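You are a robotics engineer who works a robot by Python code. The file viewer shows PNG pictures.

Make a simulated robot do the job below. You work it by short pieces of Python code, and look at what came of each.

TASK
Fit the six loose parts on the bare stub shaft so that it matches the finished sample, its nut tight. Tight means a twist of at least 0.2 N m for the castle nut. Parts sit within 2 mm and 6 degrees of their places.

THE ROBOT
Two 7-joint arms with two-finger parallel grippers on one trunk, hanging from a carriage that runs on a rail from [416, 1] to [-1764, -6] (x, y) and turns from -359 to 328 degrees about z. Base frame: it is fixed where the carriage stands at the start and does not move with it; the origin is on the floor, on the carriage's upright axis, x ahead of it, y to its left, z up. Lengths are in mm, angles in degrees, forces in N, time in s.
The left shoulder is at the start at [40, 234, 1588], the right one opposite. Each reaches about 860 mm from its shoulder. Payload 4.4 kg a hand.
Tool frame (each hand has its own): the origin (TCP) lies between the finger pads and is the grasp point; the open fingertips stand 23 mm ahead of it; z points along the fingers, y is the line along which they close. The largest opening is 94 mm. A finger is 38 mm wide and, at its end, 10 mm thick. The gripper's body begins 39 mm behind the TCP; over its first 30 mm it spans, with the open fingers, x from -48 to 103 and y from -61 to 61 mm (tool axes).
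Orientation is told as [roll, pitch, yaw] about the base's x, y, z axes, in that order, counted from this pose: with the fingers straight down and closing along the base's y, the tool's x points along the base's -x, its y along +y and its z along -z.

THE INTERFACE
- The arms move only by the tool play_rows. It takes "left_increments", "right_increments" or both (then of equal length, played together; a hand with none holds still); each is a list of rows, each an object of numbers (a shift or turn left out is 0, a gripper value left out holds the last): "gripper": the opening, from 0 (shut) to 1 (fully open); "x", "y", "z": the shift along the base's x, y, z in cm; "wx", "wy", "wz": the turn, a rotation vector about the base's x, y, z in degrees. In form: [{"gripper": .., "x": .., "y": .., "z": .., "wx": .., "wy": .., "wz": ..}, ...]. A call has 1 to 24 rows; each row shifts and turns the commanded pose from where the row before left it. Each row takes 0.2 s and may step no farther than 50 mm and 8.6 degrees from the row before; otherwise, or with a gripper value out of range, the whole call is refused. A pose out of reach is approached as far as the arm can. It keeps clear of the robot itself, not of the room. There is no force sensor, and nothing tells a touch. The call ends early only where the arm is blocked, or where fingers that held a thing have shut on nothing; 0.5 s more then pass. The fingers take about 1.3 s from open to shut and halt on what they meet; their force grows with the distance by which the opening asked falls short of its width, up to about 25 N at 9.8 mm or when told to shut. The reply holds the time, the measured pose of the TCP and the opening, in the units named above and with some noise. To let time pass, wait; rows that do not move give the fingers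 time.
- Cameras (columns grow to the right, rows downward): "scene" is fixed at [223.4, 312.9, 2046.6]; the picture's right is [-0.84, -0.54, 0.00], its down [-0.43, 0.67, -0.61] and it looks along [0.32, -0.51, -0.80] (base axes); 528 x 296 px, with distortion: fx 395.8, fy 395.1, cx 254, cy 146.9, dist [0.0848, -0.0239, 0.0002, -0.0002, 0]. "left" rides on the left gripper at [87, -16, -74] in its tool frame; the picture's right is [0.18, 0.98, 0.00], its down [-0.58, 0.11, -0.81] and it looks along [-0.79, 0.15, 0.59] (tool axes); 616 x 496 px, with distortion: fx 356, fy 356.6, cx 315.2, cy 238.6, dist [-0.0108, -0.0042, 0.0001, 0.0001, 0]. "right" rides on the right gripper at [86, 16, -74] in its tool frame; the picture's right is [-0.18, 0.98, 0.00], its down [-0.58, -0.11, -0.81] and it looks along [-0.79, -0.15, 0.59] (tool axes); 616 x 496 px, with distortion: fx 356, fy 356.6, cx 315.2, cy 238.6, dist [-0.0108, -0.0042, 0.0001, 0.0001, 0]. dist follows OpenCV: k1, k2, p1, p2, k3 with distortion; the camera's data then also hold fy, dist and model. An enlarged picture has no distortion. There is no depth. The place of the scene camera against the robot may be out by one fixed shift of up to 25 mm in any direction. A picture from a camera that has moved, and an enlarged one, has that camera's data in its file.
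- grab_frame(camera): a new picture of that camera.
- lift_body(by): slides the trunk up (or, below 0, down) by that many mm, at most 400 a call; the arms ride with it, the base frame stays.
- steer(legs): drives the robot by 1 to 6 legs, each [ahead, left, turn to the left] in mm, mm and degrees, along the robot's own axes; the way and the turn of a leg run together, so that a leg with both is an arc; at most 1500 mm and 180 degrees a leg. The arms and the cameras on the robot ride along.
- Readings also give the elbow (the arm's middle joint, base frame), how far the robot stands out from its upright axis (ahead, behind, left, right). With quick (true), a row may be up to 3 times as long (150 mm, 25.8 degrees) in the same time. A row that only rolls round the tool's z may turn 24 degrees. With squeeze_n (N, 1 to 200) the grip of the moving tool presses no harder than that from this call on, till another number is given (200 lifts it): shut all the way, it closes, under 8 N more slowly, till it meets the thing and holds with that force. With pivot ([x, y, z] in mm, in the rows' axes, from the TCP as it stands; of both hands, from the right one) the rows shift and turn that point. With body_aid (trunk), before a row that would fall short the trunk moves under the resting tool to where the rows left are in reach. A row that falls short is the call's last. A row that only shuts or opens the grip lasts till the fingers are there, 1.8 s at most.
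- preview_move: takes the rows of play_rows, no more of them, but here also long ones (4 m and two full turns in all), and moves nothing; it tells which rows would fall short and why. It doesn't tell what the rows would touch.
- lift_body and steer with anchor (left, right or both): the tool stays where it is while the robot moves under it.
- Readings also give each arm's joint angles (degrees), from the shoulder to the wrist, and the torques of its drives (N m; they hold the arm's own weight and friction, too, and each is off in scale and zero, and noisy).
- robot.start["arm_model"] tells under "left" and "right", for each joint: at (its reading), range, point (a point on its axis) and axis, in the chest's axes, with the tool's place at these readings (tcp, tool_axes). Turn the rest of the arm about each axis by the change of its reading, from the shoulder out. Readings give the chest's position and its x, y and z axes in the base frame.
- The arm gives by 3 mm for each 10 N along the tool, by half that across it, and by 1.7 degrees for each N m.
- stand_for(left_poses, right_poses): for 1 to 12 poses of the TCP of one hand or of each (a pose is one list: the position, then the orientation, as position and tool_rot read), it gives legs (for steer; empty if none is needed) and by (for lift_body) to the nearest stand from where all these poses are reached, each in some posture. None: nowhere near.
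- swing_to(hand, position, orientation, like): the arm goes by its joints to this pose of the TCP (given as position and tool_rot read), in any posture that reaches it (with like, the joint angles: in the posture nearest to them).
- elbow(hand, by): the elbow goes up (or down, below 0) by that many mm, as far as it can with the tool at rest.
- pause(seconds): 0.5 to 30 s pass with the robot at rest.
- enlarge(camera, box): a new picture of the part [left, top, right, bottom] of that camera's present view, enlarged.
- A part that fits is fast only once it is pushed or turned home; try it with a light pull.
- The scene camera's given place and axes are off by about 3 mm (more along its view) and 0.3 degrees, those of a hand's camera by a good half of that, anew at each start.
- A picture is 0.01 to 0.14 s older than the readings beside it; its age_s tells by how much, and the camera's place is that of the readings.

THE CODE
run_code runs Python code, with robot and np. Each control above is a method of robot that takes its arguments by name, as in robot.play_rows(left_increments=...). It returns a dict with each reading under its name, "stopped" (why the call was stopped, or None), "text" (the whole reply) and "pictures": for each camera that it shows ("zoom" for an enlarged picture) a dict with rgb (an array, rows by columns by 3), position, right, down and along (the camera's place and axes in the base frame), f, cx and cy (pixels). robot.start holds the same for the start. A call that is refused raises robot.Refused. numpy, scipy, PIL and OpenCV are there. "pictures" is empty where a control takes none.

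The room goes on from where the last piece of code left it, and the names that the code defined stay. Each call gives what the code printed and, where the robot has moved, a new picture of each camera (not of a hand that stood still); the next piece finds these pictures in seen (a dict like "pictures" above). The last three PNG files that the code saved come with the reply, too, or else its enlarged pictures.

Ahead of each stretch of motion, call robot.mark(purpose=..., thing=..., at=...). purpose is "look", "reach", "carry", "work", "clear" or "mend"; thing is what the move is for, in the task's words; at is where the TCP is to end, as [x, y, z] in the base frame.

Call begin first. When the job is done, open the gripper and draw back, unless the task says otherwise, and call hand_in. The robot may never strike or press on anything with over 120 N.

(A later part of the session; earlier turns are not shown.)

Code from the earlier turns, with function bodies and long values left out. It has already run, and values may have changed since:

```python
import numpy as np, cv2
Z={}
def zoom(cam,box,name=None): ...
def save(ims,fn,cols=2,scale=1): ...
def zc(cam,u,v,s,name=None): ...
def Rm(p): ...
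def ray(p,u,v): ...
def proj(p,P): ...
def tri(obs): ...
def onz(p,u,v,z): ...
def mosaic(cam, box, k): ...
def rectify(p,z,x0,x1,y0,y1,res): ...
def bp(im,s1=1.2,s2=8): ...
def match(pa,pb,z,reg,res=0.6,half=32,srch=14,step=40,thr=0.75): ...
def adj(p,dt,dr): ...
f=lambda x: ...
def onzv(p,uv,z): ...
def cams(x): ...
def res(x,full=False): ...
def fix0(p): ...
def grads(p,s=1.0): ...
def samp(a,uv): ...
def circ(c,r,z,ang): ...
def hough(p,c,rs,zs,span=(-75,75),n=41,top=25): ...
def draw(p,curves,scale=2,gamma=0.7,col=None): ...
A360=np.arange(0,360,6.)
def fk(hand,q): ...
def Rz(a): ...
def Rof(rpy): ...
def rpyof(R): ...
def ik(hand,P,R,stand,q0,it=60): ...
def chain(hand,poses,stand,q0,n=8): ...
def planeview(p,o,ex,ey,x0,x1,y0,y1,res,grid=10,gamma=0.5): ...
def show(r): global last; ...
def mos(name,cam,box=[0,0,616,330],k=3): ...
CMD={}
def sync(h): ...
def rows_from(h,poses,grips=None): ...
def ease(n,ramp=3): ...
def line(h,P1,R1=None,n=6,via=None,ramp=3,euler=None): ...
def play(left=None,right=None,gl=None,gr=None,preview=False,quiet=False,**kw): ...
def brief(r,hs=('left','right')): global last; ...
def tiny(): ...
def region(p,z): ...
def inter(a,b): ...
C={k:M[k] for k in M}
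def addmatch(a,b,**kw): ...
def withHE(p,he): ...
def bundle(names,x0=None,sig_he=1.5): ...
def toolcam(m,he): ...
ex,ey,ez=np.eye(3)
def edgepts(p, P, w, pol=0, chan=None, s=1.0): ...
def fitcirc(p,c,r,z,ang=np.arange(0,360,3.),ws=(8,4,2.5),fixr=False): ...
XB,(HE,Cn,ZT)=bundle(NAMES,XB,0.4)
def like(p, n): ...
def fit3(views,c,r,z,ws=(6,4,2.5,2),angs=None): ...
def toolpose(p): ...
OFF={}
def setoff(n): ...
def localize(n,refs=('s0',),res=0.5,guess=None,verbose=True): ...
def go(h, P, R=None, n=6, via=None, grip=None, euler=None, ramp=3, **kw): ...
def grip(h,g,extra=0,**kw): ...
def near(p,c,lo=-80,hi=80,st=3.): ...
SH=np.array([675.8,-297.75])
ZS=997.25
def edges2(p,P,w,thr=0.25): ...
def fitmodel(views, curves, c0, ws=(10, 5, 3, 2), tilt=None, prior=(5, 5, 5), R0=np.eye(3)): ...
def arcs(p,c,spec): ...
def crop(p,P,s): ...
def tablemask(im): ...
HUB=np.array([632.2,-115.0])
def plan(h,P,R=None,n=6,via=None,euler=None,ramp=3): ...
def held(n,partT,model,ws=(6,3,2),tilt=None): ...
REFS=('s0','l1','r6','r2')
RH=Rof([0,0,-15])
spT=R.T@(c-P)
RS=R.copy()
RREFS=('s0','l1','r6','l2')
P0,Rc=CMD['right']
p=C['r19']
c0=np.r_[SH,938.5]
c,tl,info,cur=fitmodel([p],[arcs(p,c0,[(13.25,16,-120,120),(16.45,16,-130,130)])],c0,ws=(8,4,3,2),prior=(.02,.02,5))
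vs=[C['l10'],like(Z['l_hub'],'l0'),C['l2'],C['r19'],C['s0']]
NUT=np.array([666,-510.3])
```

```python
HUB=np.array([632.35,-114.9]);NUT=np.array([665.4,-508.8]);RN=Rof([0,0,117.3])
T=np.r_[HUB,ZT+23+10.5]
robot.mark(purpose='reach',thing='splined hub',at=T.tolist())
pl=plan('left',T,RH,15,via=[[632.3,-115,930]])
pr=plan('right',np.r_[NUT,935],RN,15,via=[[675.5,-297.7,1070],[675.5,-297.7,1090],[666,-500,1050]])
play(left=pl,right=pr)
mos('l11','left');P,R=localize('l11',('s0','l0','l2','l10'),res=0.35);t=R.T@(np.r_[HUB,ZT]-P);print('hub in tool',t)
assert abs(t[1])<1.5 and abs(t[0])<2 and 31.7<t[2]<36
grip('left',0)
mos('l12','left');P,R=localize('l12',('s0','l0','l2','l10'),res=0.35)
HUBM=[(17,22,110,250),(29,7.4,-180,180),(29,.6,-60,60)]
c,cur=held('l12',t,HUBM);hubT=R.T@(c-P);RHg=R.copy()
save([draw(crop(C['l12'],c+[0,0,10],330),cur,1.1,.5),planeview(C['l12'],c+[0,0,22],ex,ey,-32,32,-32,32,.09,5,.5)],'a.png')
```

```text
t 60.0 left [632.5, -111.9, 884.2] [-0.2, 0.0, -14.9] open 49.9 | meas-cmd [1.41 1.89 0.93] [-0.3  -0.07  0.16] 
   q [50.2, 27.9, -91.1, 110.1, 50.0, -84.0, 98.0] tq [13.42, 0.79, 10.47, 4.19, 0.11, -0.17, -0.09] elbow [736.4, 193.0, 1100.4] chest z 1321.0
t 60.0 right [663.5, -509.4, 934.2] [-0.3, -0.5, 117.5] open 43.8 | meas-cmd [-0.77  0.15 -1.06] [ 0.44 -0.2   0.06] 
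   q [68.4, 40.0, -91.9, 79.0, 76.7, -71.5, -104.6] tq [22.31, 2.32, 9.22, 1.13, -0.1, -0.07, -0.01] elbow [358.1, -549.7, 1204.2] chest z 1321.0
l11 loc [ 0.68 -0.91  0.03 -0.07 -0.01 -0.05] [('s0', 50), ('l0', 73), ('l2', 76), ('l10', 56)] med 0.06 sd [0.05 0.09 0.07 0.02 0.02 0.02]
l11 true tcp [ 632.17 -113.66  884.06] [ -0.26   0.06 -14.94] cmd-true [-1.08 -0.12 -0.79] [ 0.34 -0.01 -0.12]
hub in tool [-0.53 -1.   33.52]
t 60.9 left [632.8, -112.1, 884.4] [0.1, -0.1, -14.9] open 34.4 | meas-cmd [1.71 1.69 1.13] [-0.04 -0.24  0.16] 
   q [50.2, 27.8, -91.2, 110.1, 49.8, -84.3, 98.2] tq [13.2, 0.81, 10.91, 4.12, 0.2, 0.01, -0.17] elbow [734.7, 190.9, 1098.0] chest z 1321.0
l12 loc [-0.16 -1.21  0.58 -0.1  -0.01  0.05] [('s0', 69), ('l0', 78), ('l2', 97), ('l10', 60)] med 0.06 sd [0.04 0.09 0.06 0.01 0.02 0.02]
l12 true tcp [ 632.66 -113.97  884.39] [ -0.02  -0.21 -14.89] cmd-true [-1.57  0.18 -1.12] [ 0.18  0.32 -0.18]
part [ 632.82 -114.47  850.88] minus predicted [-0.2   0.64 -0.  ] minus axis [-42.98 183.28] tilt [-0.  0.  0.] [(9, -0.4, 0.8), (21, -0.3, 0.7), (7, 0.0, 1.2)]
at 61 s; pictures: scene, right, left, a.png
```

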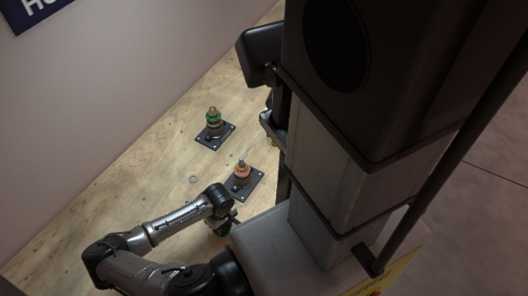

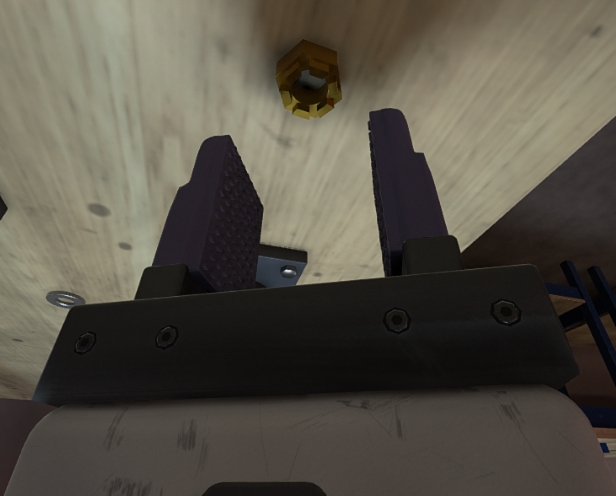

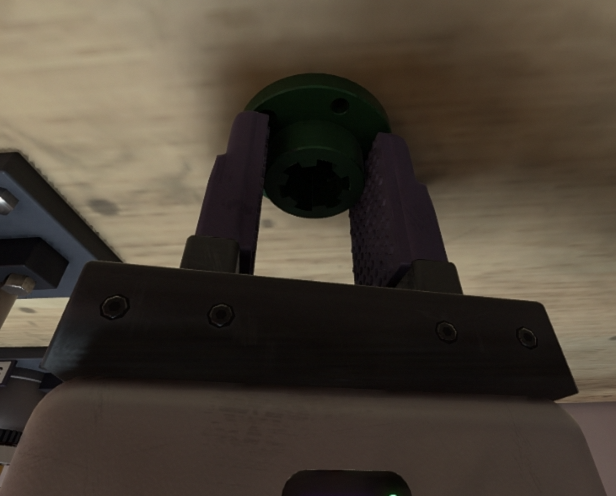

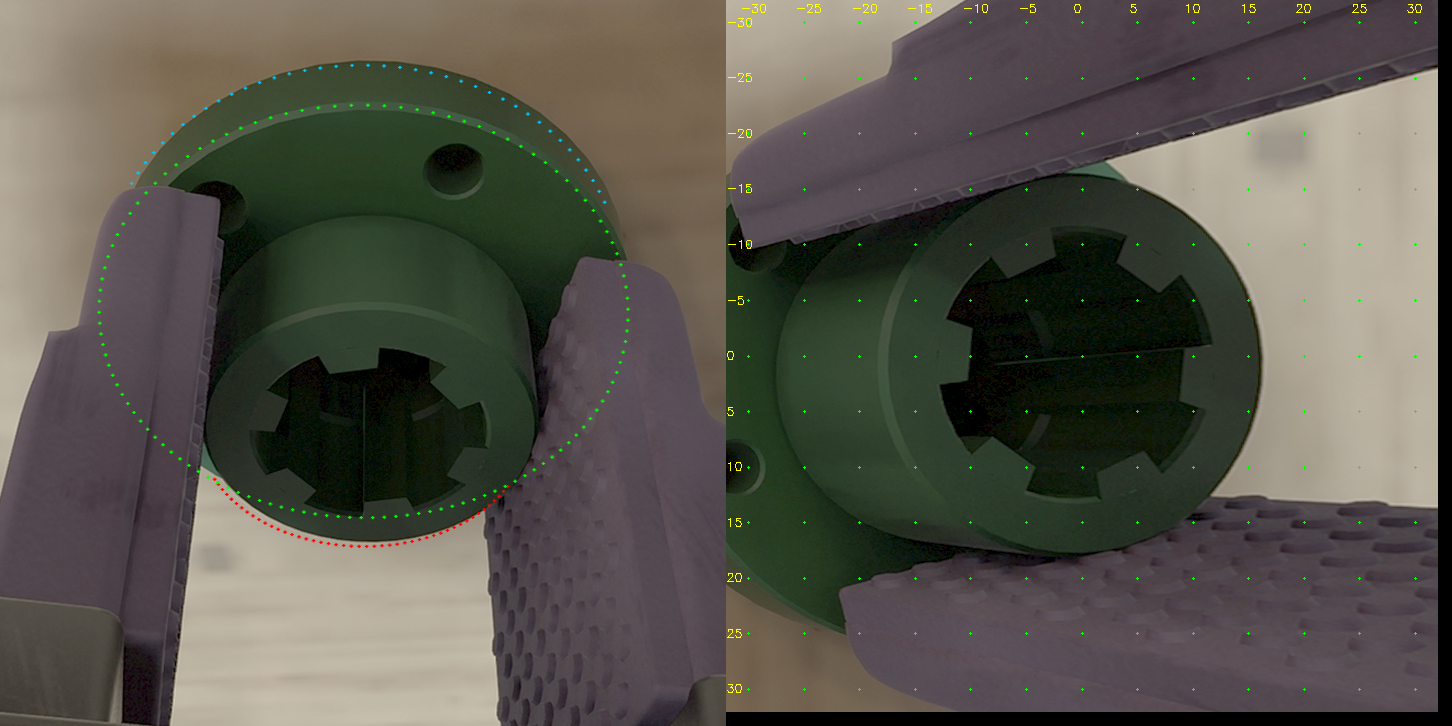

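```python
HUBM=[(17,22,115,245),(29,.6,-55,55)]
c,cur=held('l12',R.T@(np.array([632.5,-113.9,ZT])-P),HUBM,ws=(8,4,3,2));hubT=R.T@(c-P);print(hubT)
def phase(p,c,z,r0,r1):
    a=np.arange(0,360,1.);v=np.mean([samp(p['rgb'].astype(np.float32),proj(p,circ(c,r,z,a)))[:,1] for r in np.linspace(r0,r1,5)],0)
    return a,v
def teeth(a0):
    o=[]
    for k in range(6):
        Q=np.c_[np.full(9,9.6),np.linspace(-2,2,9),np.full(9,22)];o.append(Q@Rz(a0+30+60*k).T)
    return o
im1=draw(crop(C['l12'],c+[0,0,10],330),cur+[c+Q for Q in teeth(35.5)],1.1,.5)
assert abs(hubT[1])<0.7
RH2=Rz(-5.4)@RHg;T=np.r_[SH,ZS+6]-RH2@hubT
robot.mark(purpose='carry',thing='splined hub',at=(np.r_[SH,954.5]-RH2@hubT).tolist())
go('left',T,RH2,13,via=[[632.6,-114,1020],[650,-190,1055]])
mos('l13','left');localize('l13',REFS);c,cur=held('l13',hubT,HUBM)
save([im1,draw(crop(C['l13'],c+[0,0,10],330),cur+[c+Q for Q in teeth(30)],1.1,.5)],'a.png')
zc('scene',241,160,24,'s2');sp=like(Z['s2'],'s0')
save([planeview(C['l13'],c+[0,0,22],ex,ey,-20,20,-20,20,.06,5,.5),draw(sp,[circ(c,29,c[2]+.6,A360),circ(SH,6.55,ZS,A360)],2.25)[:,200:1000]],'b.png')
```

```text
part [ 632.6  -113.73  850.55] minus predicted [ 0.1   0.17 -0.  ] minus axis [-43.2  184.02] tilt [0. 0. 0.] [(43, -0.5, 0.5), (37, -0.2, 0.2)]
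[ 0.24  0.22 33.84]
t 64.0 left [675.3, -297.0, 1036.8] [0.1, -0.1, -20.3] open 34.4 | meas-cmd [1.03 0.81 0.83] [-0.03 -0.26  0.16] 
   q [67.9, 4.7, -81.2, 85.7, 67.5, -94.8, 86.4] tq [18.01, -3.7, 12.94, 1.81, 0.09, -0.1, -0.14] elbow [740.8, 21.6, 1183.2] chest z 1321.4
l13 loc [-1.53 -1.55  1.08  0.1  -0.07 -0.03] [('s0', 524), ('l1', 314), ('r6', 15), ('r2', 305)] med 0.05 sd [0.02 0.02 0.02 0.   0.   0.  ]
l13 true tcp [ 674.96 -297.54 1037.46] [  0.11   0.03 -20.18] cmd-true [-0.69 -0.27 -1.49] [-0.02  0.14 -0.28]
part [ 674.86 -297.19 1003.62] minus predicted [ 0.05 -0.01 -0.  ] minus axis [-0.94  0.56] tilt [ 0.  0. -0.] [(43, -0.7, 0.7), (37, -0.3, 0.3)]
at 64 s; pictures: scene, left, a.png, b.png
```

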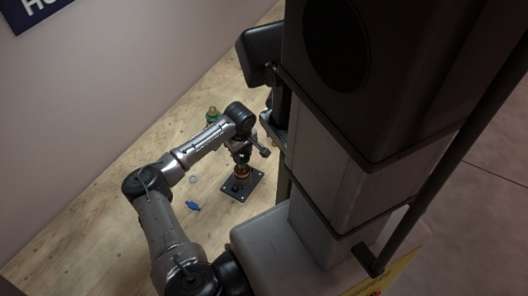

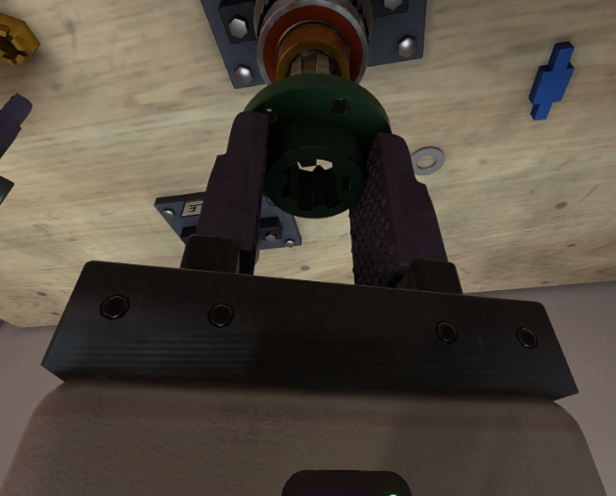

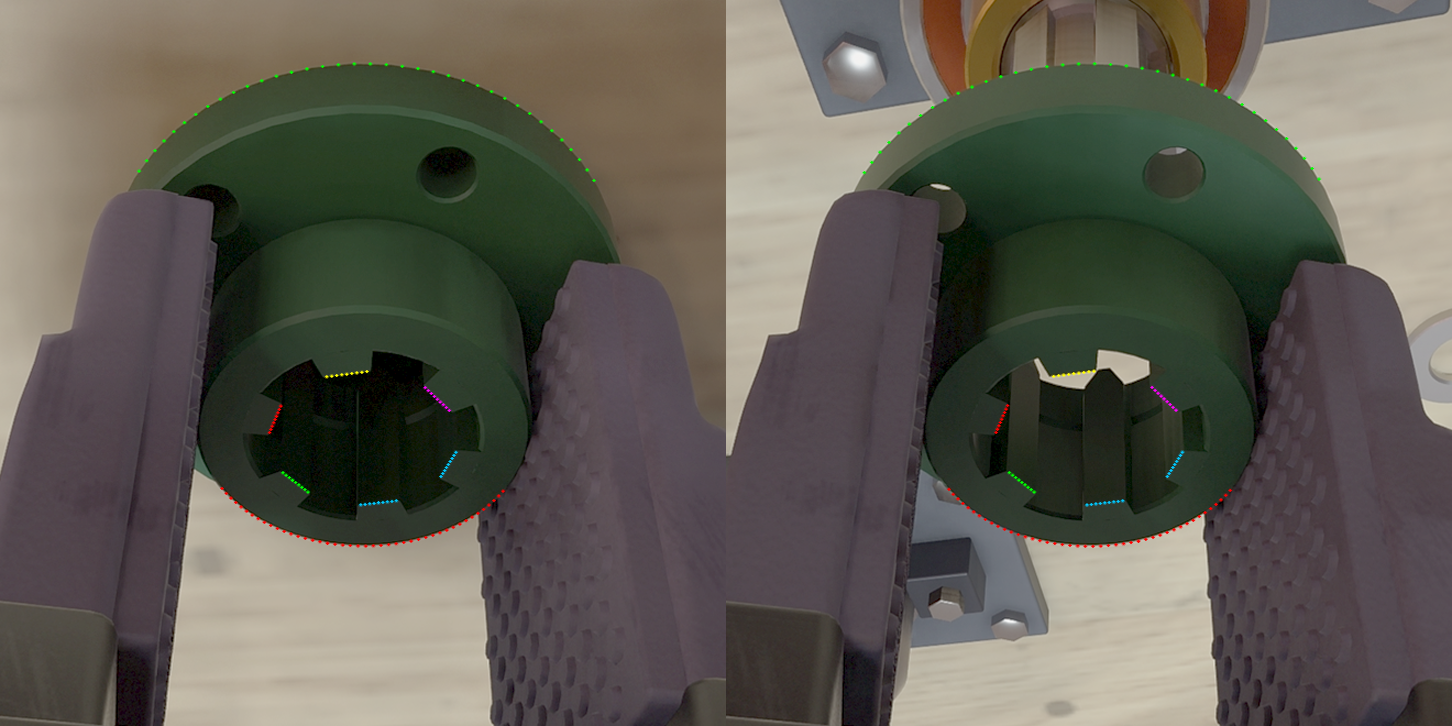

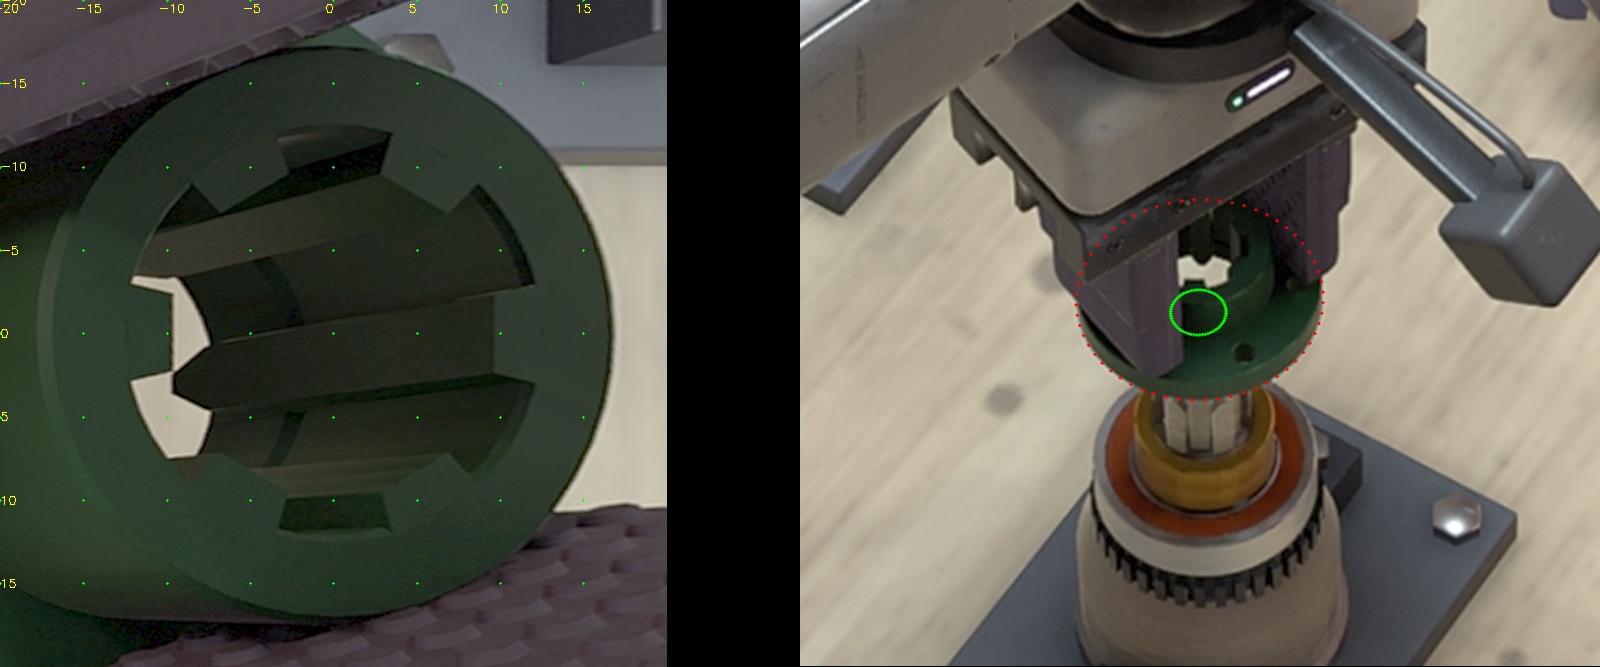

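```python
P0,Rc=CMD['left']
play(left=[(P0+[0.85,-0.35,dz],Rc) for dz in(-2,-5,-10,-17,-23,-26.5)])
mos('l14','left');localize('l14',REFS);c,cur=held('l14',hubT,HUBM)
save([draw(crop(C['l14'],c+[0,0,10],330),cur+[c+Q for Q in teeth(30)]+[circ(SH,6.55,ZS,A360)],1.1,.5)],'a.png',1)
```

```text
t 65.6 left [675.6, -298.7, 1008.6] [0.1, 0.0, -20.2] open 34.4 | meas-cmd [ 0.48 -0.54 -0.87] [ 0.   -0.16  0.26] 
   q [65.9, 4.4, -82.5, 83.6, 65.5, -92.6, 85.2] tq [18.09, -4.26, 13.16, 2.83, 0.04, -0.06, -0.07] elbow [734.7, 24.6, 1174.3] chest z 1321.4
l14 loc [ 0.61 -0.15  0.64  0.07 -0.04 -0.05] [('s0', 432), ('l1', 244), ('r6', 12), ('r2', 254)] med 0.05 sd [0.02 0.03 0.02 0.   0.   0.  ]
l14 true tcp [ 676.35 -298.11 1010.06] [  0.13   0.02 -20.11] cmd-true [-1.23 -0.05 -0.59] [-0.03  0.16 -0.35]
part [ 676.24 -297.77  976.22] minus predicted [ 0.02 -0.03 -0.  ] minus axis [ 0.44 -0.02] tilt [ 0.  0. -0.] [(43, -0.6, 0.6), (35, -0.3, 0.3)]
at 66 s; pictures: scene, left, a.png
```

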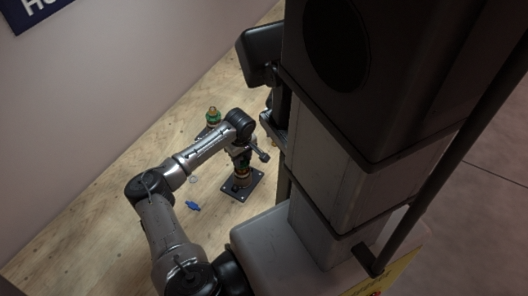

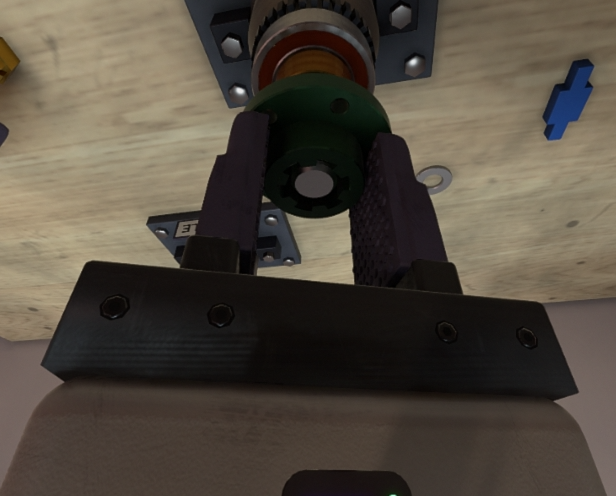

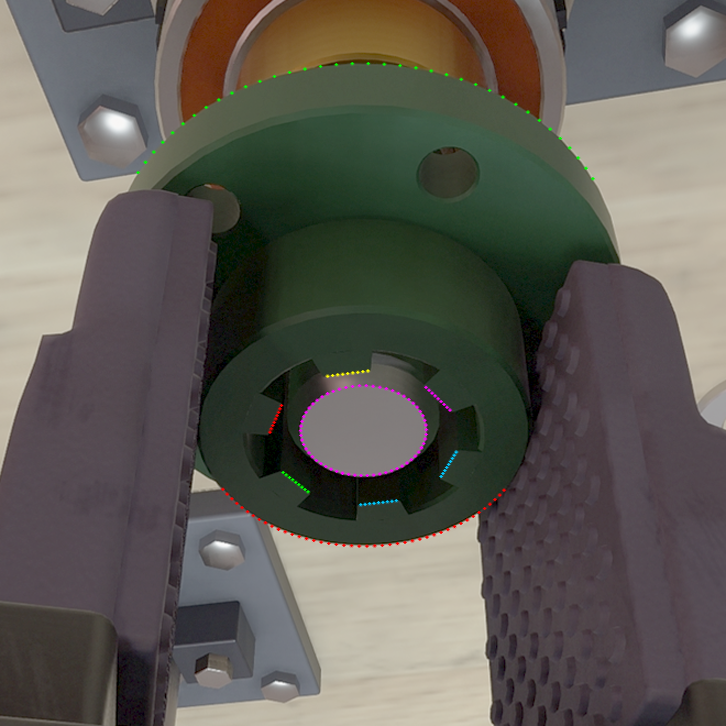

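```python
P0,Rc=CMD['left']
play(left=[(P0+[-0.4,0.15,dz],Rc) for dz in(-.5,-2,-3.5,-5,-7,-9,-12,-15,-18,-20,-21.3)])
mos('l15','left');localize('l15',REFS);c,cur=held('l15',hubT,[(17,22,-130,130),(29,.6,-55,55)])
save([draw(crop(C['l15'],c+[0,0,10],330),cur+[c+Q for Q in teeth(30)]+[circ(SH,6.55,ZS,A360)],1.1,.5)],'a.png',1)
```

```text
t 68.1 left [676.7, -298.3, 986.3] [0.1, 0.0, -20.2] open 34.4 | meas-cmd [ 1.98 -0.29 -1.87] [ 0.   -0.16  0.26] 
   q [64.2, 4.2, -83.4, 82.1, 63.9, -90.8, 84.4] tq [18.46, -5.25, 12.86, 2.83, 0.26, -0.08, -0.02] elbow [729.4, 23.9, 1159.9] chest z 1321.4
l15 loc [-1.09 -0.34  0.99 -0.01 -0.02  0.02] [('s0', 361), ('l1', 198), ('r6', 13), ('r2', 221)] med 0.05 sd [0.02 0.03 0.03 0.   0.   0.  ]
l15 true tcp [ 675.67 -297.9   989.25] [  0.11  -0.02 -20.15] cmd-true [-0.95 -0.11 -1.08] [-0.01  0.18 -0.31]
part [ 675.62 -297.63  955.41] minus predicted [ 0.07 -0.08  0.  ] minus axis [-0.18  0.12] tilt [ 0.  0. -0.] [(66, -0.3, 0.3), (36, 0.3, 0.3)]
at 68 s; pictures: scene, left, a.png
```

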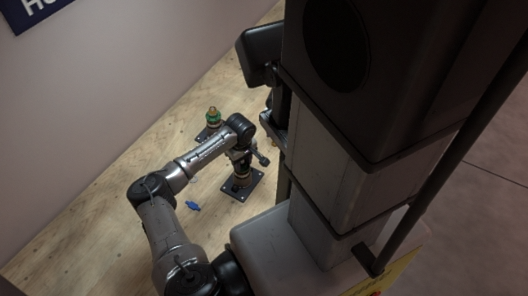

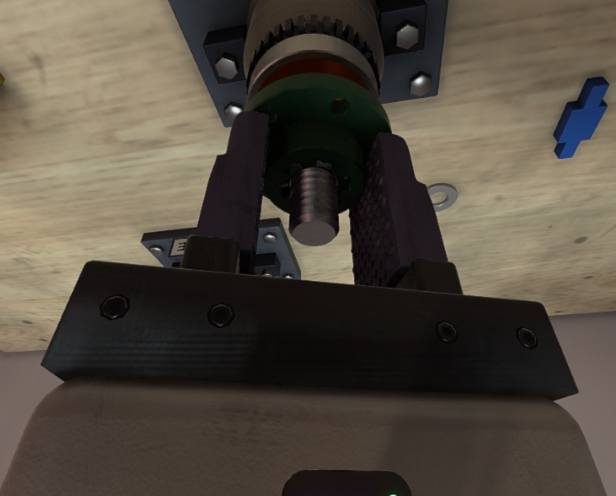

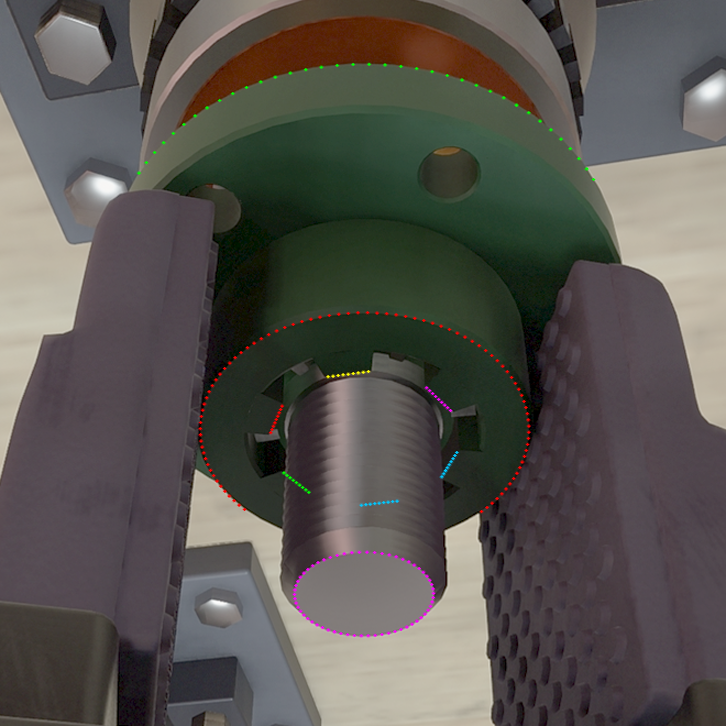

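```python
robot.mark(purpose='clear',thing='splined hub',at=[676,-298,989])
grip('left',0.48)
mos('l16','left');localize('l16',REFS)
p=C['l16'];c0=np.r_[SH,954.5]
c,tl,info,cur=fitmodel([p],[arcs(p,c0,[(17,22,-130,130),(29,.6,-55,55)])],c0,ws=(6,4,3,2),prior=(.01,.01,5));print('hub',c,info)
WA=np.array([832.4,-215.6]);vs=[like(Z['l1_washer'],'l1'),C['l13'],C['s1'],C['r16']]
o=fit3(vs,WA,16.6,ZT+3.5,angs=lambda p,x:near(p,x,100,260),ws=(5,3,2));print('washer top',o)
print('washer hole',fit3(vs[:3],WA,9,ZT+3.5,angs=lambda p,x:near(p,x,-80,80),ws=(5,3,2)))
assert abs(c[2]-954.5)<0.7
WA=o[0][:2];RW=Rof([0,0,-20])
robot.mark(purpose='reach',thing='washer',at=[float(WA[0]),float(WA[1]),ZT+23.5])
go('left',np.r_[WA,ZT+23+8],RW,16,via=[[675.7,-297.9,1075],[700,-285,1090],[832,-215.6,1060],[832,-215.6,940]])
mos('l17','left');P,R=localize('l17',('s0','l1','l13'),res=0.35);print('washer in tool',R.T@(np.r_[WA,ZT]-P))
save([planeview(C['l17'],np.r_[WA,ZT+3.5],ex,ey,-22,22,-22,22,.06,5,.6)],'a.png',1)
```

```text
t 69.1 left [676.7, -298.4, 986.3] [0.1, 0.0, -20.2] open 45.1 | meas-cmd [ 1.98 -0.39 -1.87] [ 0.   -0.16  0.26] 
   q [64.2, 4.2, -83.4, 82.1, 63.9, -90.8, 84.4] tq [17.63, -4.21, 12.29, 1.87, 0.13, -0.21, -0.08] elbow [729.4, 23.9, 1159.9] chest z 1321.4
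l16 loc [-1.04 -0.38  0.44 -0.01 -0.03  0.02] [('s0', 325), ('l1', 169), ('r6', 5), ('r2', 199)] med 0.05 sd [0.02 0.03 0.03 0.   0.01 0.  ]
l16 true tcp [ 675.62 -297.96  988.71] [  0.11  -0.03 -20.16] cmd-true [-0.9  -0.05 -0.54] [ 0.    0.19 -0.3 ]
hub [ 675.8  -297.74  954.05] [(66, -0.0, 0.7), (30, 0.8, 0.8)]
washer top (array([ 832.11, -215.45,   17.08,  854.  ]), np.float64(3.45), np.float64(0.04357314096426812))
washer hole (array([ 832.97, -215.24,    8.58,  852.78]), np.float64(2.23), np.float64(0.07871257085807493))
t 72.8 left [831.9, -215.4, 881.7] [0.1, 0.0, -20.2] open 45.1 | meas-cmd [0.7  0.1  0.69] [ 0.09 -0.22  0.1 ] 
   q [59.0, 13.3, -82.3, 62.4, 62.9, -76.6, 58.3] tq [19.28, -1.28, 10.1, 2.41, 0.07, -0.11, -0.01] elbow [741.8, 85.9, 1132.6] chest z 1321.1
l17 loc [ 0.   -1.42  0.17  0.02 -0.01  0.02] [('s0', 107), ('l1', 108), ('l13', 51)] med 0.05 sd [0.04 0.07 0.05 0.01 0.02 0.01]
l17 true tcp [ 831.01 -215.19  881.87] [  0.11   0.02 -20.16] cmd-true [ 0.19 -0.31 -0.86] [-0.11  0.21 -0.14]
washer in tool [-1.13  0.08 31.32]
at 73 s; pictures: scene, left, a.png
```

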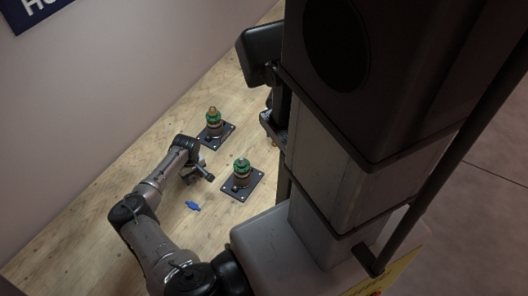

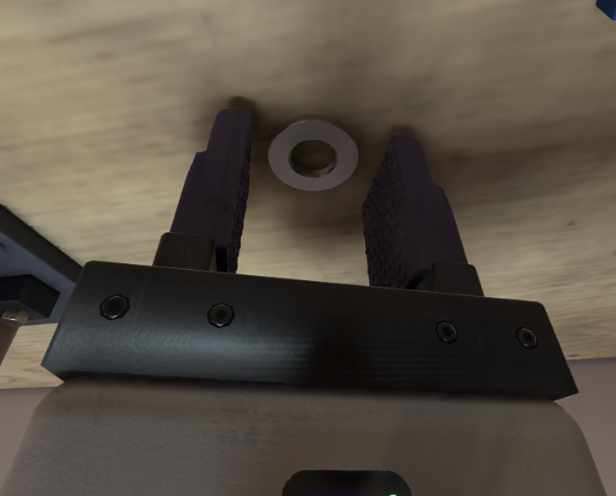

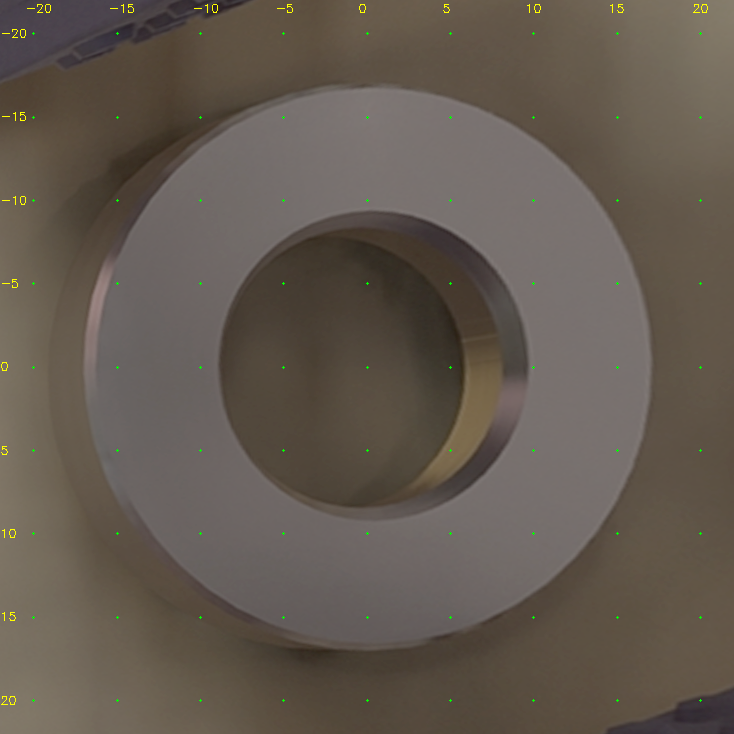

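```python
WA=np.array([832.5,-215.55])
P0,Rc=CMD['left']
play(left=[(P0+[1.3,-0.4,dz],Rc) for dz in(-4,-7,-8.1)])
mos('l18','left');P,R=localize('l18',('s0','l1','l13'),res=0.35);t=R.T@(np.r_[WA,ZT]-P);print('washer in tool',t)
assert t[2]<23.9 and abs(t[1])<1.5
grip('left',0,squeeze_n=14)
mos('l19','left');P,R=localize('l19',('s0','l1','l13'),res=0.35)
WM=[(9.3,3.5,-180,180),(16.7,3.5,120,240)]
c,cur=held('l19',R.T@(np.r_[WA,ZT]-P),WM,ws=(8,4,3,2));waT=R.T@(c-P);RWg=R.copy();print(waT)
save([draw(crop(C['l19'],c,250),cur,1.4,.6)],'a.png',1)
```

```text
t 73.5 left [833.3, -214.9, 874.5] [0.2, 0.0, -20.2] open 45.1 | meas-cmd [0.8  1.   1.59] [ 0.19 -0.26  0.1 ] 
   q [58.6, 12.7, -82.3, 60.5, 62.7, -75.7, 57.3] tq [19.33, -2.11, 9.99, 2.39, 0.04, -0.04, -0.08] elbow [739.8, 81.3, 1134.3] chest z 1321.1
l18 loc [-1.26 -0.52  1.   -0.02 -0.15  0.08] [('s0', 89), ('l1', 91), ('l13', 43)] med 0.06 sd [0.04 0.07 0.06 0.02 0.02 0.02]
l18 true tcp [ 833.4  -215.26  874.95] [  0.13  -0.01 -20.15] cmd-true [-0.89 -0.64 -2.04] [-0.12  0.24 -0.15]
washer in tool [ 0.74 -0.64 24.4 ]
Traceback (most recent call last):
  File "code49", line 6, in <module>
    assert t[2]<23.9 and abs(t[1])<1.5
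           ^^^^^^^^^^^^^^^^^^^^^^^^^^^
AssertionError
at 74 s; pictures: scene, left, 638_zoom.png, 639_zoom.png, 640_zoom.png
```

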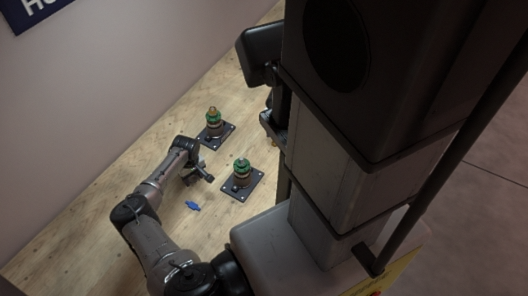

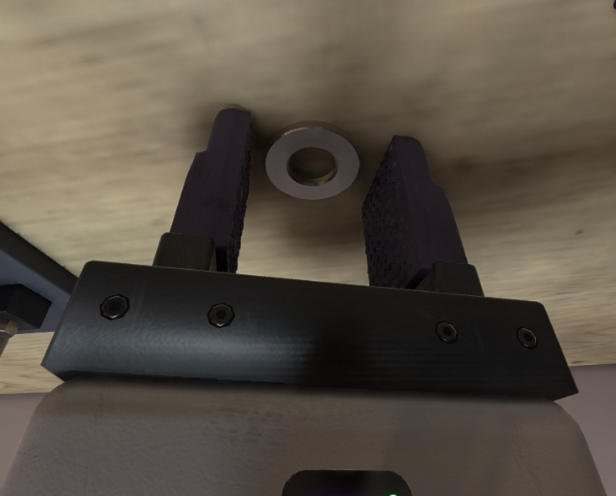

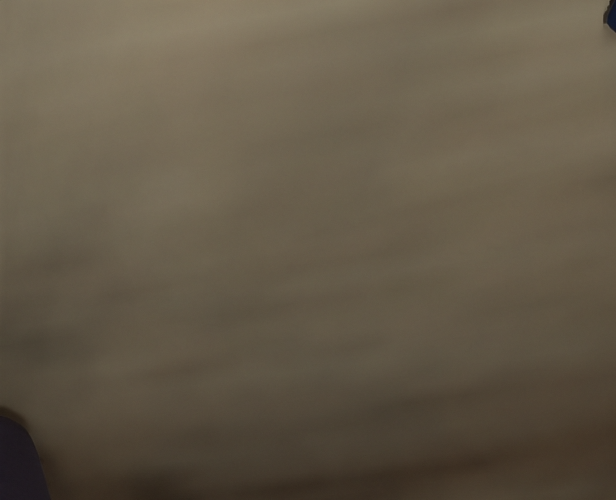

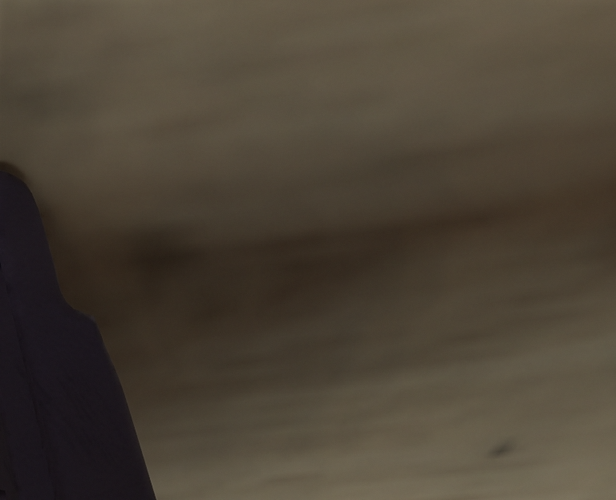

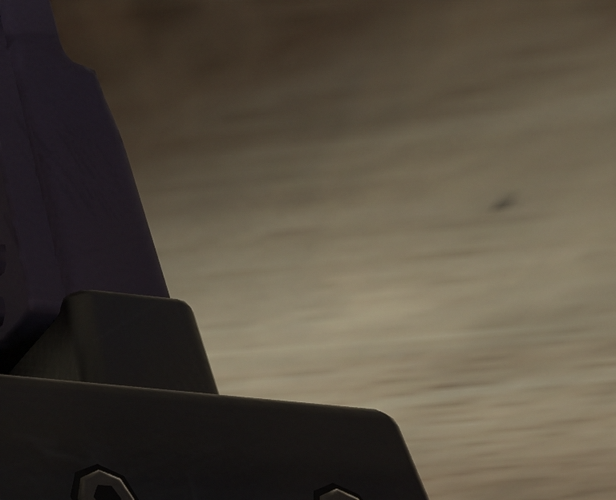

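```python
P0,Rc=CMD['left']
play(left=[(P0+[-0.3,-0.2,-0.4],Rc)]*2,gl={1:0},squeeze_n=14)
mos('l19','left');P,R=localize('l19',('s0','l1','l13'),res=0.35)
WM=[(9.3,3.5,-180,180),(16.7,3.5,120,240)]
c,cur=held('l19',R.T@(np.r_[WA,ZT]-P),WM,ws=(8,4,3,2));waT=R.T@(c-P);RWg=R.copy();print(waT)
save([draw(crop(C['l19'],c,250),cur,1.4,.6)],'a.png',1)
```

```text
t 74.8 left [832.3, -215.2, 872.9] [0.1, 0.0, -20.2] open 33.3 | meas-cmd [0.1  0.9  0.39] [ 0.09 -0.22  0.1 ] 
   q [58.5, 12.6, -82.3, 60.4, 62.6, -75.6, 57.3] tq [18.84, -1.6, 10.56, 2.04, 0.12, -0.05, -0.09] elbow [739.2, 81.6, 1130.7] chest z 1321.1
l19 loc [-0.35 -0.29 -0.54  0.08 -0.09  0.01] [('s0', 97), ('l1', 97), ('l13', 44)] med 0.05 sd [0.04 0.08 0.06 0.02 0.03 0.02]
l19 true tcp [ 832.68 -216.26  873.62] [  0.1   -0.08 -20.13] cmd-true [-0.48  0.16 -1.1 ] [-0.06  0.3  -0.18]
part [ 832.43 -215.8   850.55] minus predicted [-0.07 -0.25 -0.  ] minus axis [156.63  81.95] tilt [-0.  0.  0.] [(111, -0.0, 0.1), (40, -0.1, 0.1)]
[ 0.43  0.31 23.06]
at 75 s; pictures: scene, left, a.png
```

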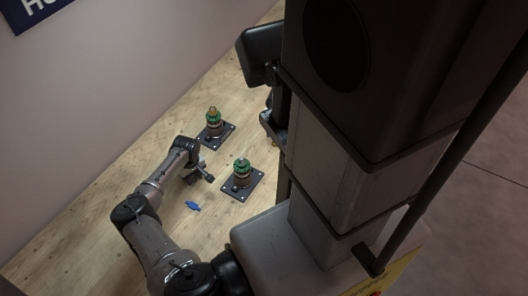

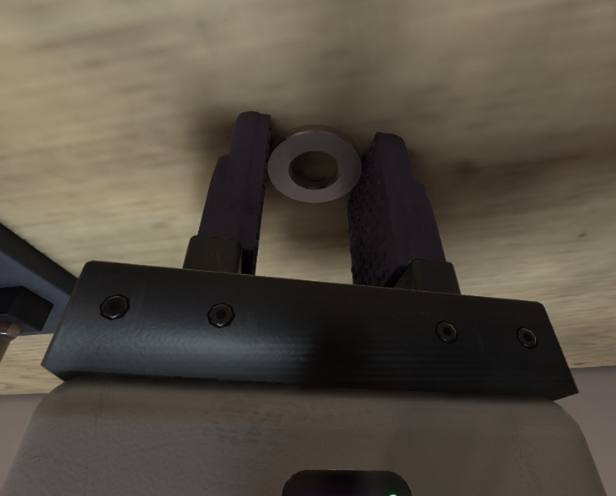

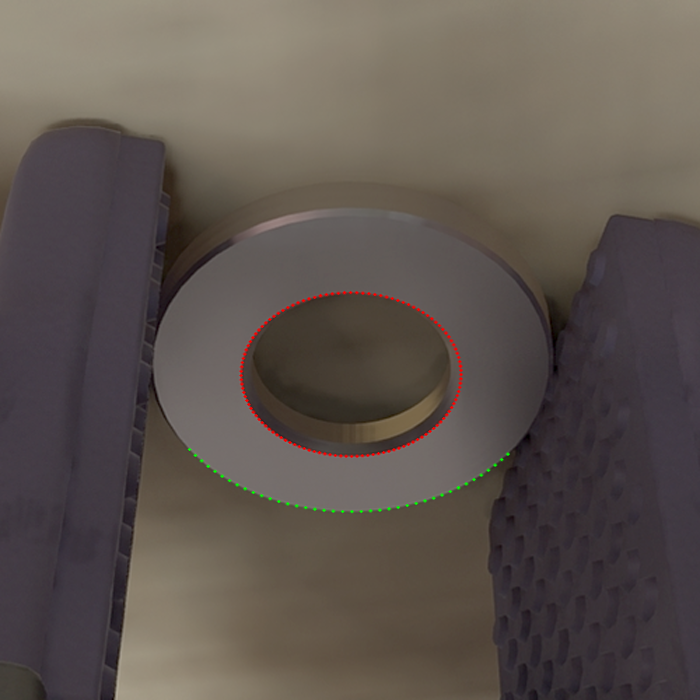

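```python
OFF['left'][0]=np.array([-1.0,-0.15,-0.9])   # as found at the shaft before
T=np.r_[SH,ZS+6]-RWg@waT
robot.mark(purpose='carry',thing='washer',at=(np.r_[SH,977]-RWg@waT).tolist())
go('left',T,RWg,15,via=[[832.6,-216,1010],[770,-250,1055]])
mos('l20','left');localize('l20',REFS);c,cur=held('l20',waT,WM)
save([draw(crop(C['l20'],c,250),cur+[circ(SH,6.55,ZS,A360)],1.4,.6)],'a.png',1)
```

```text
t 78.3 left [675.0, -299.4, 1025.4] [0.2, 0.1, -20.4] open 33.3 | meas-cmd [-0.05 -1.04 -0.01] [ 0.22 -0.16 -0.1 ] 
   q [67.1, 4.5, -81.9, 84.7, 66.6, -93.7, 85.9] tq [17.85, -4.61, 13.13, 1.3, 0.12, -0.02, -0.1] elbow [737.6, 20.5, 1177.1] chest z 1320.8
l20 loc [ 0.32  0.38 -0.32  0.05 -0.02  0.01] [('s0', 496), ('l1', 295), ('r6', 15), ('r2', 297)] med 0.05 sd [0.02 0.02 0.02 0.   0.   0.  ]
l20 true tcp [ 675.11 -298.29 1025.4 ] [  0.1   -0.06 -20.2 ] cmd-true [-0.06 -0.07  0.01] [-0.07  0.28 -0.11]
part [ 674.84 -297.83 1002.34] minus predicted [-0.01  0.   -0.  ] minus axis [-0.96 -0.08] tilt [-0.  0.  0.] [(88, 0.1, 0.1), (40, -0.2, 0.2)]
at 78 s; pictures: scene, left, a.png
```

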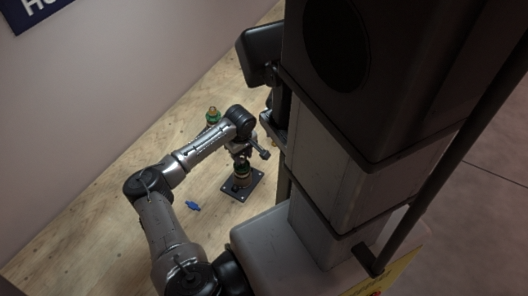

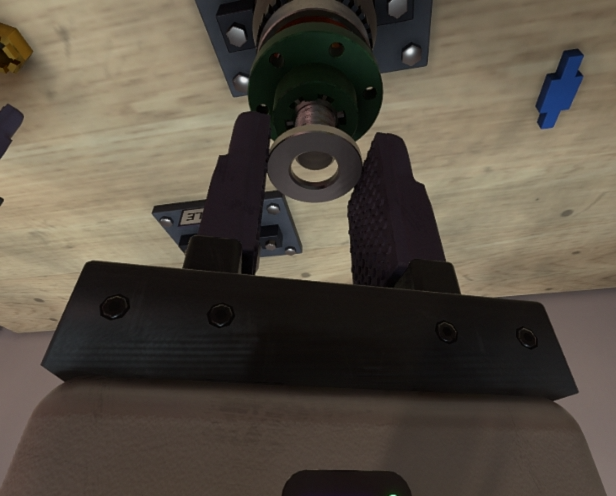

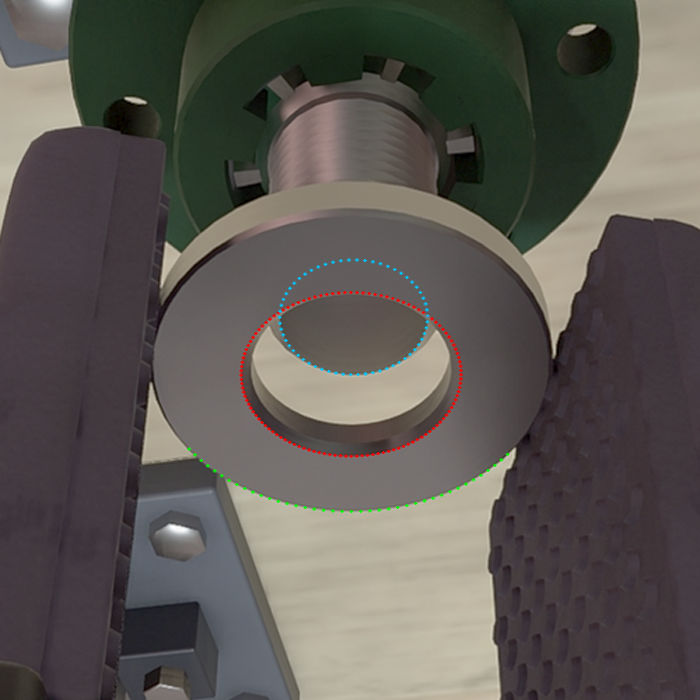

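```python
P0,Rc=CMD['left']
play(left=[(P0+[0.6,0.1,dz],Rc) for dz in(-2,-4.5,-4.5)])
mos('l21','left');localize('l21',REFS);c,cur=held('l21',waT,WM)
d=SH-c[:2];assert np.linalg.norm(d)<1
P0,Rc=CMD['left'];D=977.2-c[2]
play(left=[(P0+[d[0]*.8,d[1]*.8,dz],Rc) for dz in(-.7,-2,-4,-7,-11,-15,D+2,D)])
mos('l22','left');localize('l22',REFS);c,cur=held('l22',waT,[(9.3,3.5,-110,110),(16.7,3.5,-140,140)])
save([draw(crop(C['l22'],c,250),cur+[circ(SH,6.55,ZS,A360)],1.4,.6)],'a.png',1)
```

```text
t 79.1 left [676.7, -296.8, 1020.7] [0.1, 0.0, -20.2] open 33.3 | meas-cmd [ 1.05  1.46 -0.21] [ 0.09 -0.22  0.1 ] 
   q [66.8, 4.5, -82.1, 84.3, 66.3, -93.3, 85.5] tq [17.56, -3.68, 12.33, 2.21, 0.03, -0.13, -0.1] elbow [737.9, 25.4, 1177.3] chest z 1320.8
l21 loc [ 0.66 -1.82  1.31 -0.02 -0.09  0.03] [('s0', 473), ('l1', 280), ('r6', 14), ('r2', 284)] med 0.05 sd [0.02 0.02 0.02 0.   0.   0.  ]
l21 true tcp [ 676.8  -298.89 1021.26] [  0.05  -0.03 -20.17] cmd-true [-1.15  0.63 -0.35] [-0.04  0.23 -0.13]
part [ 676.51 -298.43  998.2 ] minus predicted [-0.01  0.   -0.  ] minus axis [ 0.71 -0.68] tilt [-0.  0. -0.] [(98, 0.0, 0.1), (40, -0.3, 0.3)]
t 81.0 left [677.5, -297.2, 999.8] [0.1, 0.0, -20.2] open 33.3 | meas-cmd [ 2.42  0.51 -0.12] [ 0.09 -0.22  0.1 ] 
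   q [65.2, 4.4, -83.0, 83.0, 64.8, -91.7, 84.8] tq [17.89, -4.93, 12.63, 1.68, 0.06, -0.06, -0.02] elbow [731.8, 23.4, 1165.3] chest z 1320.8
l22 loc [-1.05 -1.26  0.45  0.02 -0.09  0.11] [('s0', 403), ('l1', 233), ('r6', 15), ('r2', 235)] med 0.05 sd [0.02 0.03 0.03 0.   0.   0.  ]
l22 true tcp [ 676.34 -298.09 1001.46] [  0.08  -0.06 -20.16] cmd-true [-1.26  0.38 -1.54] [-0.05  0.27 -0.14]
part [ 676.   -297.61  978.39] minus predicted [-0.08  0.02 -0.  ] minus axis [0.2  0.14] tilt [-0. -0. -0.] [(68, -0.1, 0.2), (78, 0.2, 0.4)]
at 81 s; pictures: scene, left, a.png
```

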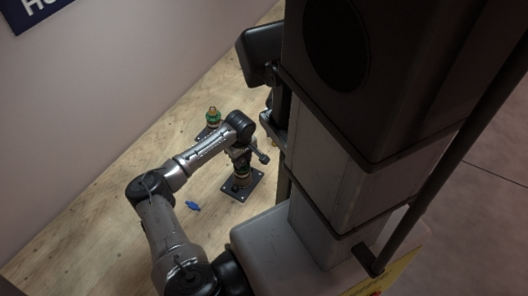

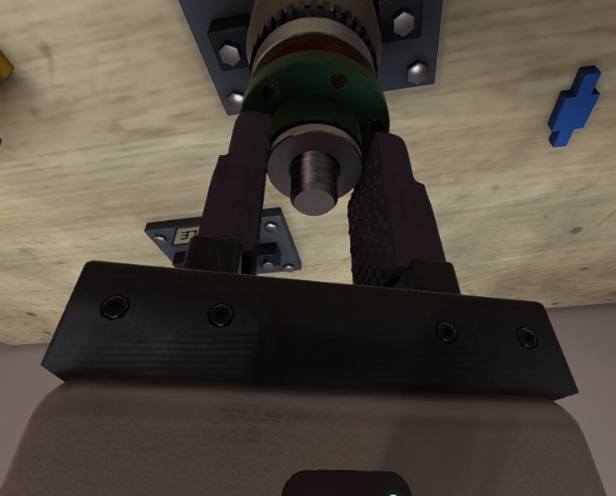

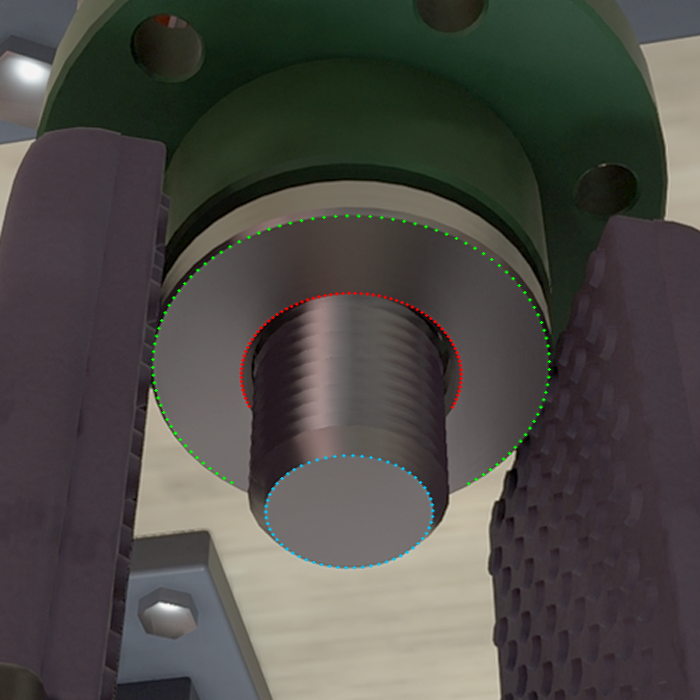

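```python
robot.mark(purpose='clear',thing='washer',at=[705,-85,1020])
grip('left',0.5,squeeze_n=200)
mos('l23','left');localize('l23',REFS)
p=C['l23'];c0=np.r_[SH,976.3]
c,tl,info,cur=fitmodel([p],[arcs(p,c0,[(9.3,3.5,-110,110),(16.7,3.5,-140,140)])],c0,ws=(6,4,3,2),prior=(.2,.2,5));print('washer',c,info)
mos('r20','right');localize('r20',('s0','r0','r2','l1'),res=0.4)
def hexl(ap,z,a0,ks,half=None,n=15):
    half=half or ap*np.tan(np.pi/6)*0.85
    return [np.c_[np.full(n,ap),np.linspace(-half,half,n),np.full(n,z)]@Rz(a0+60*k).T for k in ks]
def nutcurves(p,c,a0):
    az=near(p,c,0,1)[0];rel=[(a0+60*k-az+180)%360-180 for k in range(6)]
    nr=[k for k in range(6) if abs(rel[k])<65]
    return hexl(13.5,0,a0,nr)+hexl(13.5,12,a0,nr)+hexl(12.1,17,a0,range(6),3.3,9)+hexl(8.4,17,a0,range(6),2.4,7)
p=C['r20'];cn,tl,info,cu=fitmodel([p,C['r4']],[nutcurves(q,NUT,27.3) for q in(p,C['r4'])],np.r_[NUT,ZT],ws=(8,4,3),prior=(5,5,1e-3),tilt=(1e-3,1e-3,3));print('nut',cn,tl,info)
save([draw(crop(C['l23'],c,250),cur[0],1.2,.6),draw(crop(p,cn+[0,0,8],150),cu[0],2,.6),draw(crop(C['r4'],cn+[0,0,8],150),cu[1],2,.6)],'a.png',3)
assert abs(c[2]-976.3)<1
NUT=cn[:2];T=np.r_[NUT,ZT+23+2.2]
robot.mark(purpose='reach',thing='castle nut',at=T.tolist())
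pl=plan('left',[705,-85,1020],Rof([0,-25,-105]),15,via=[[676,-298,1075],[680,-270,1070]],euler=[0,-25,-105])
pr=plan('right',T,RN,15)
play(left=pl,right=pr,preview=True)
```

```text
t 81.8 left [677.4, -297.2, 999.8] [0.1, 0.0, -20.2] open 47.3 | meas-cmd [ 2.32  0.51 -0.12] [ 0.09 -0.22  0.1 ] 
   q [65.2, 4.4, -83.0, 83.0, 64.8, -91.7, 84.8] tq [17.85, -4.2, 12.31, 1.86, 0.16, -0.25, 0.02] elbow [731.8, 23.4, 1165.3] chest z 1320.8
l23 loc [-1.05 -1.19 -0.13  0.03 -0.08  0.11] [('s0', 349), ('l1', 198), ('r6', 6), ('r2', 205)] med 0.05 sd [0.02 0.03 0.03 0.   0.   0.  ]
l23 true tcp [ 676.22 -298.03 1000.75] [  0.08  -0.04 -20.17] cmd-true [-1.14  0.32 -0.83] [-0.06  0.25 -0.14]
washer [ 676.03 -297.6   976.47] [(62, 0.0, 0.2), (81, -0.1, 0.2)]
r20 loc [ 0.13 -0.81 -0.93  0.   -0.08  0.13] [('s0', 274), ('r0', 209), ('r2', 218), ('l1', 179)] med 0.04 sd [0.04 0.02 0.03 0.01 0.01 0.01]
r20 true tcp [ 665.24 -509.29  935.4 ] [ -0.18  -0.38 117.56] cmd-true [-0.97 -0.27 -0.14] [-0.29  0.14 -0.13]
nut [ 665.63 -508.62  850.55] [ 0.   -0.   -0.25] [(15, 0.2, 0.2), (15, 0.2, 0.2), (15, 0.1, 0.2), (15, 0.2, 0.2), (9, 1.9, 1.9), (9, -0.2, 0.2), (9, -0.3, 0.3), (9, 2.1, 2.1), (9, 0.4, 0.4), (9, 0.3, 0.3), (6, 0.2, 0.2), (7, -0.2, 0.2), (7, -0.1, 0.1), (6, 0.3, 0.4), (7, 0.8, 0.8), (7, 0.6, 0.6), (15, -0.1, 0.1), (15, -0.0, 0.1), (15, -0.2, 0.2), (15, -0.2, 0.2), (9, 0.2, 0.2), (9, 0.5, 0.5), (9, 0.5, 0.5), (8, 0.4, 0.4), (9, -0.2, 0.2), (9, -0.2, 0.2), (7, 0.2, 0.2), (7, 0.5, 0.5), (7, 0.6, 0.6), (6, 0.4, 0.4), (7, -0.1, 0.1), (7, -0.2, 0.2)]
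every row is in reach
at 82 s; pictures: scene, left, a.png
```

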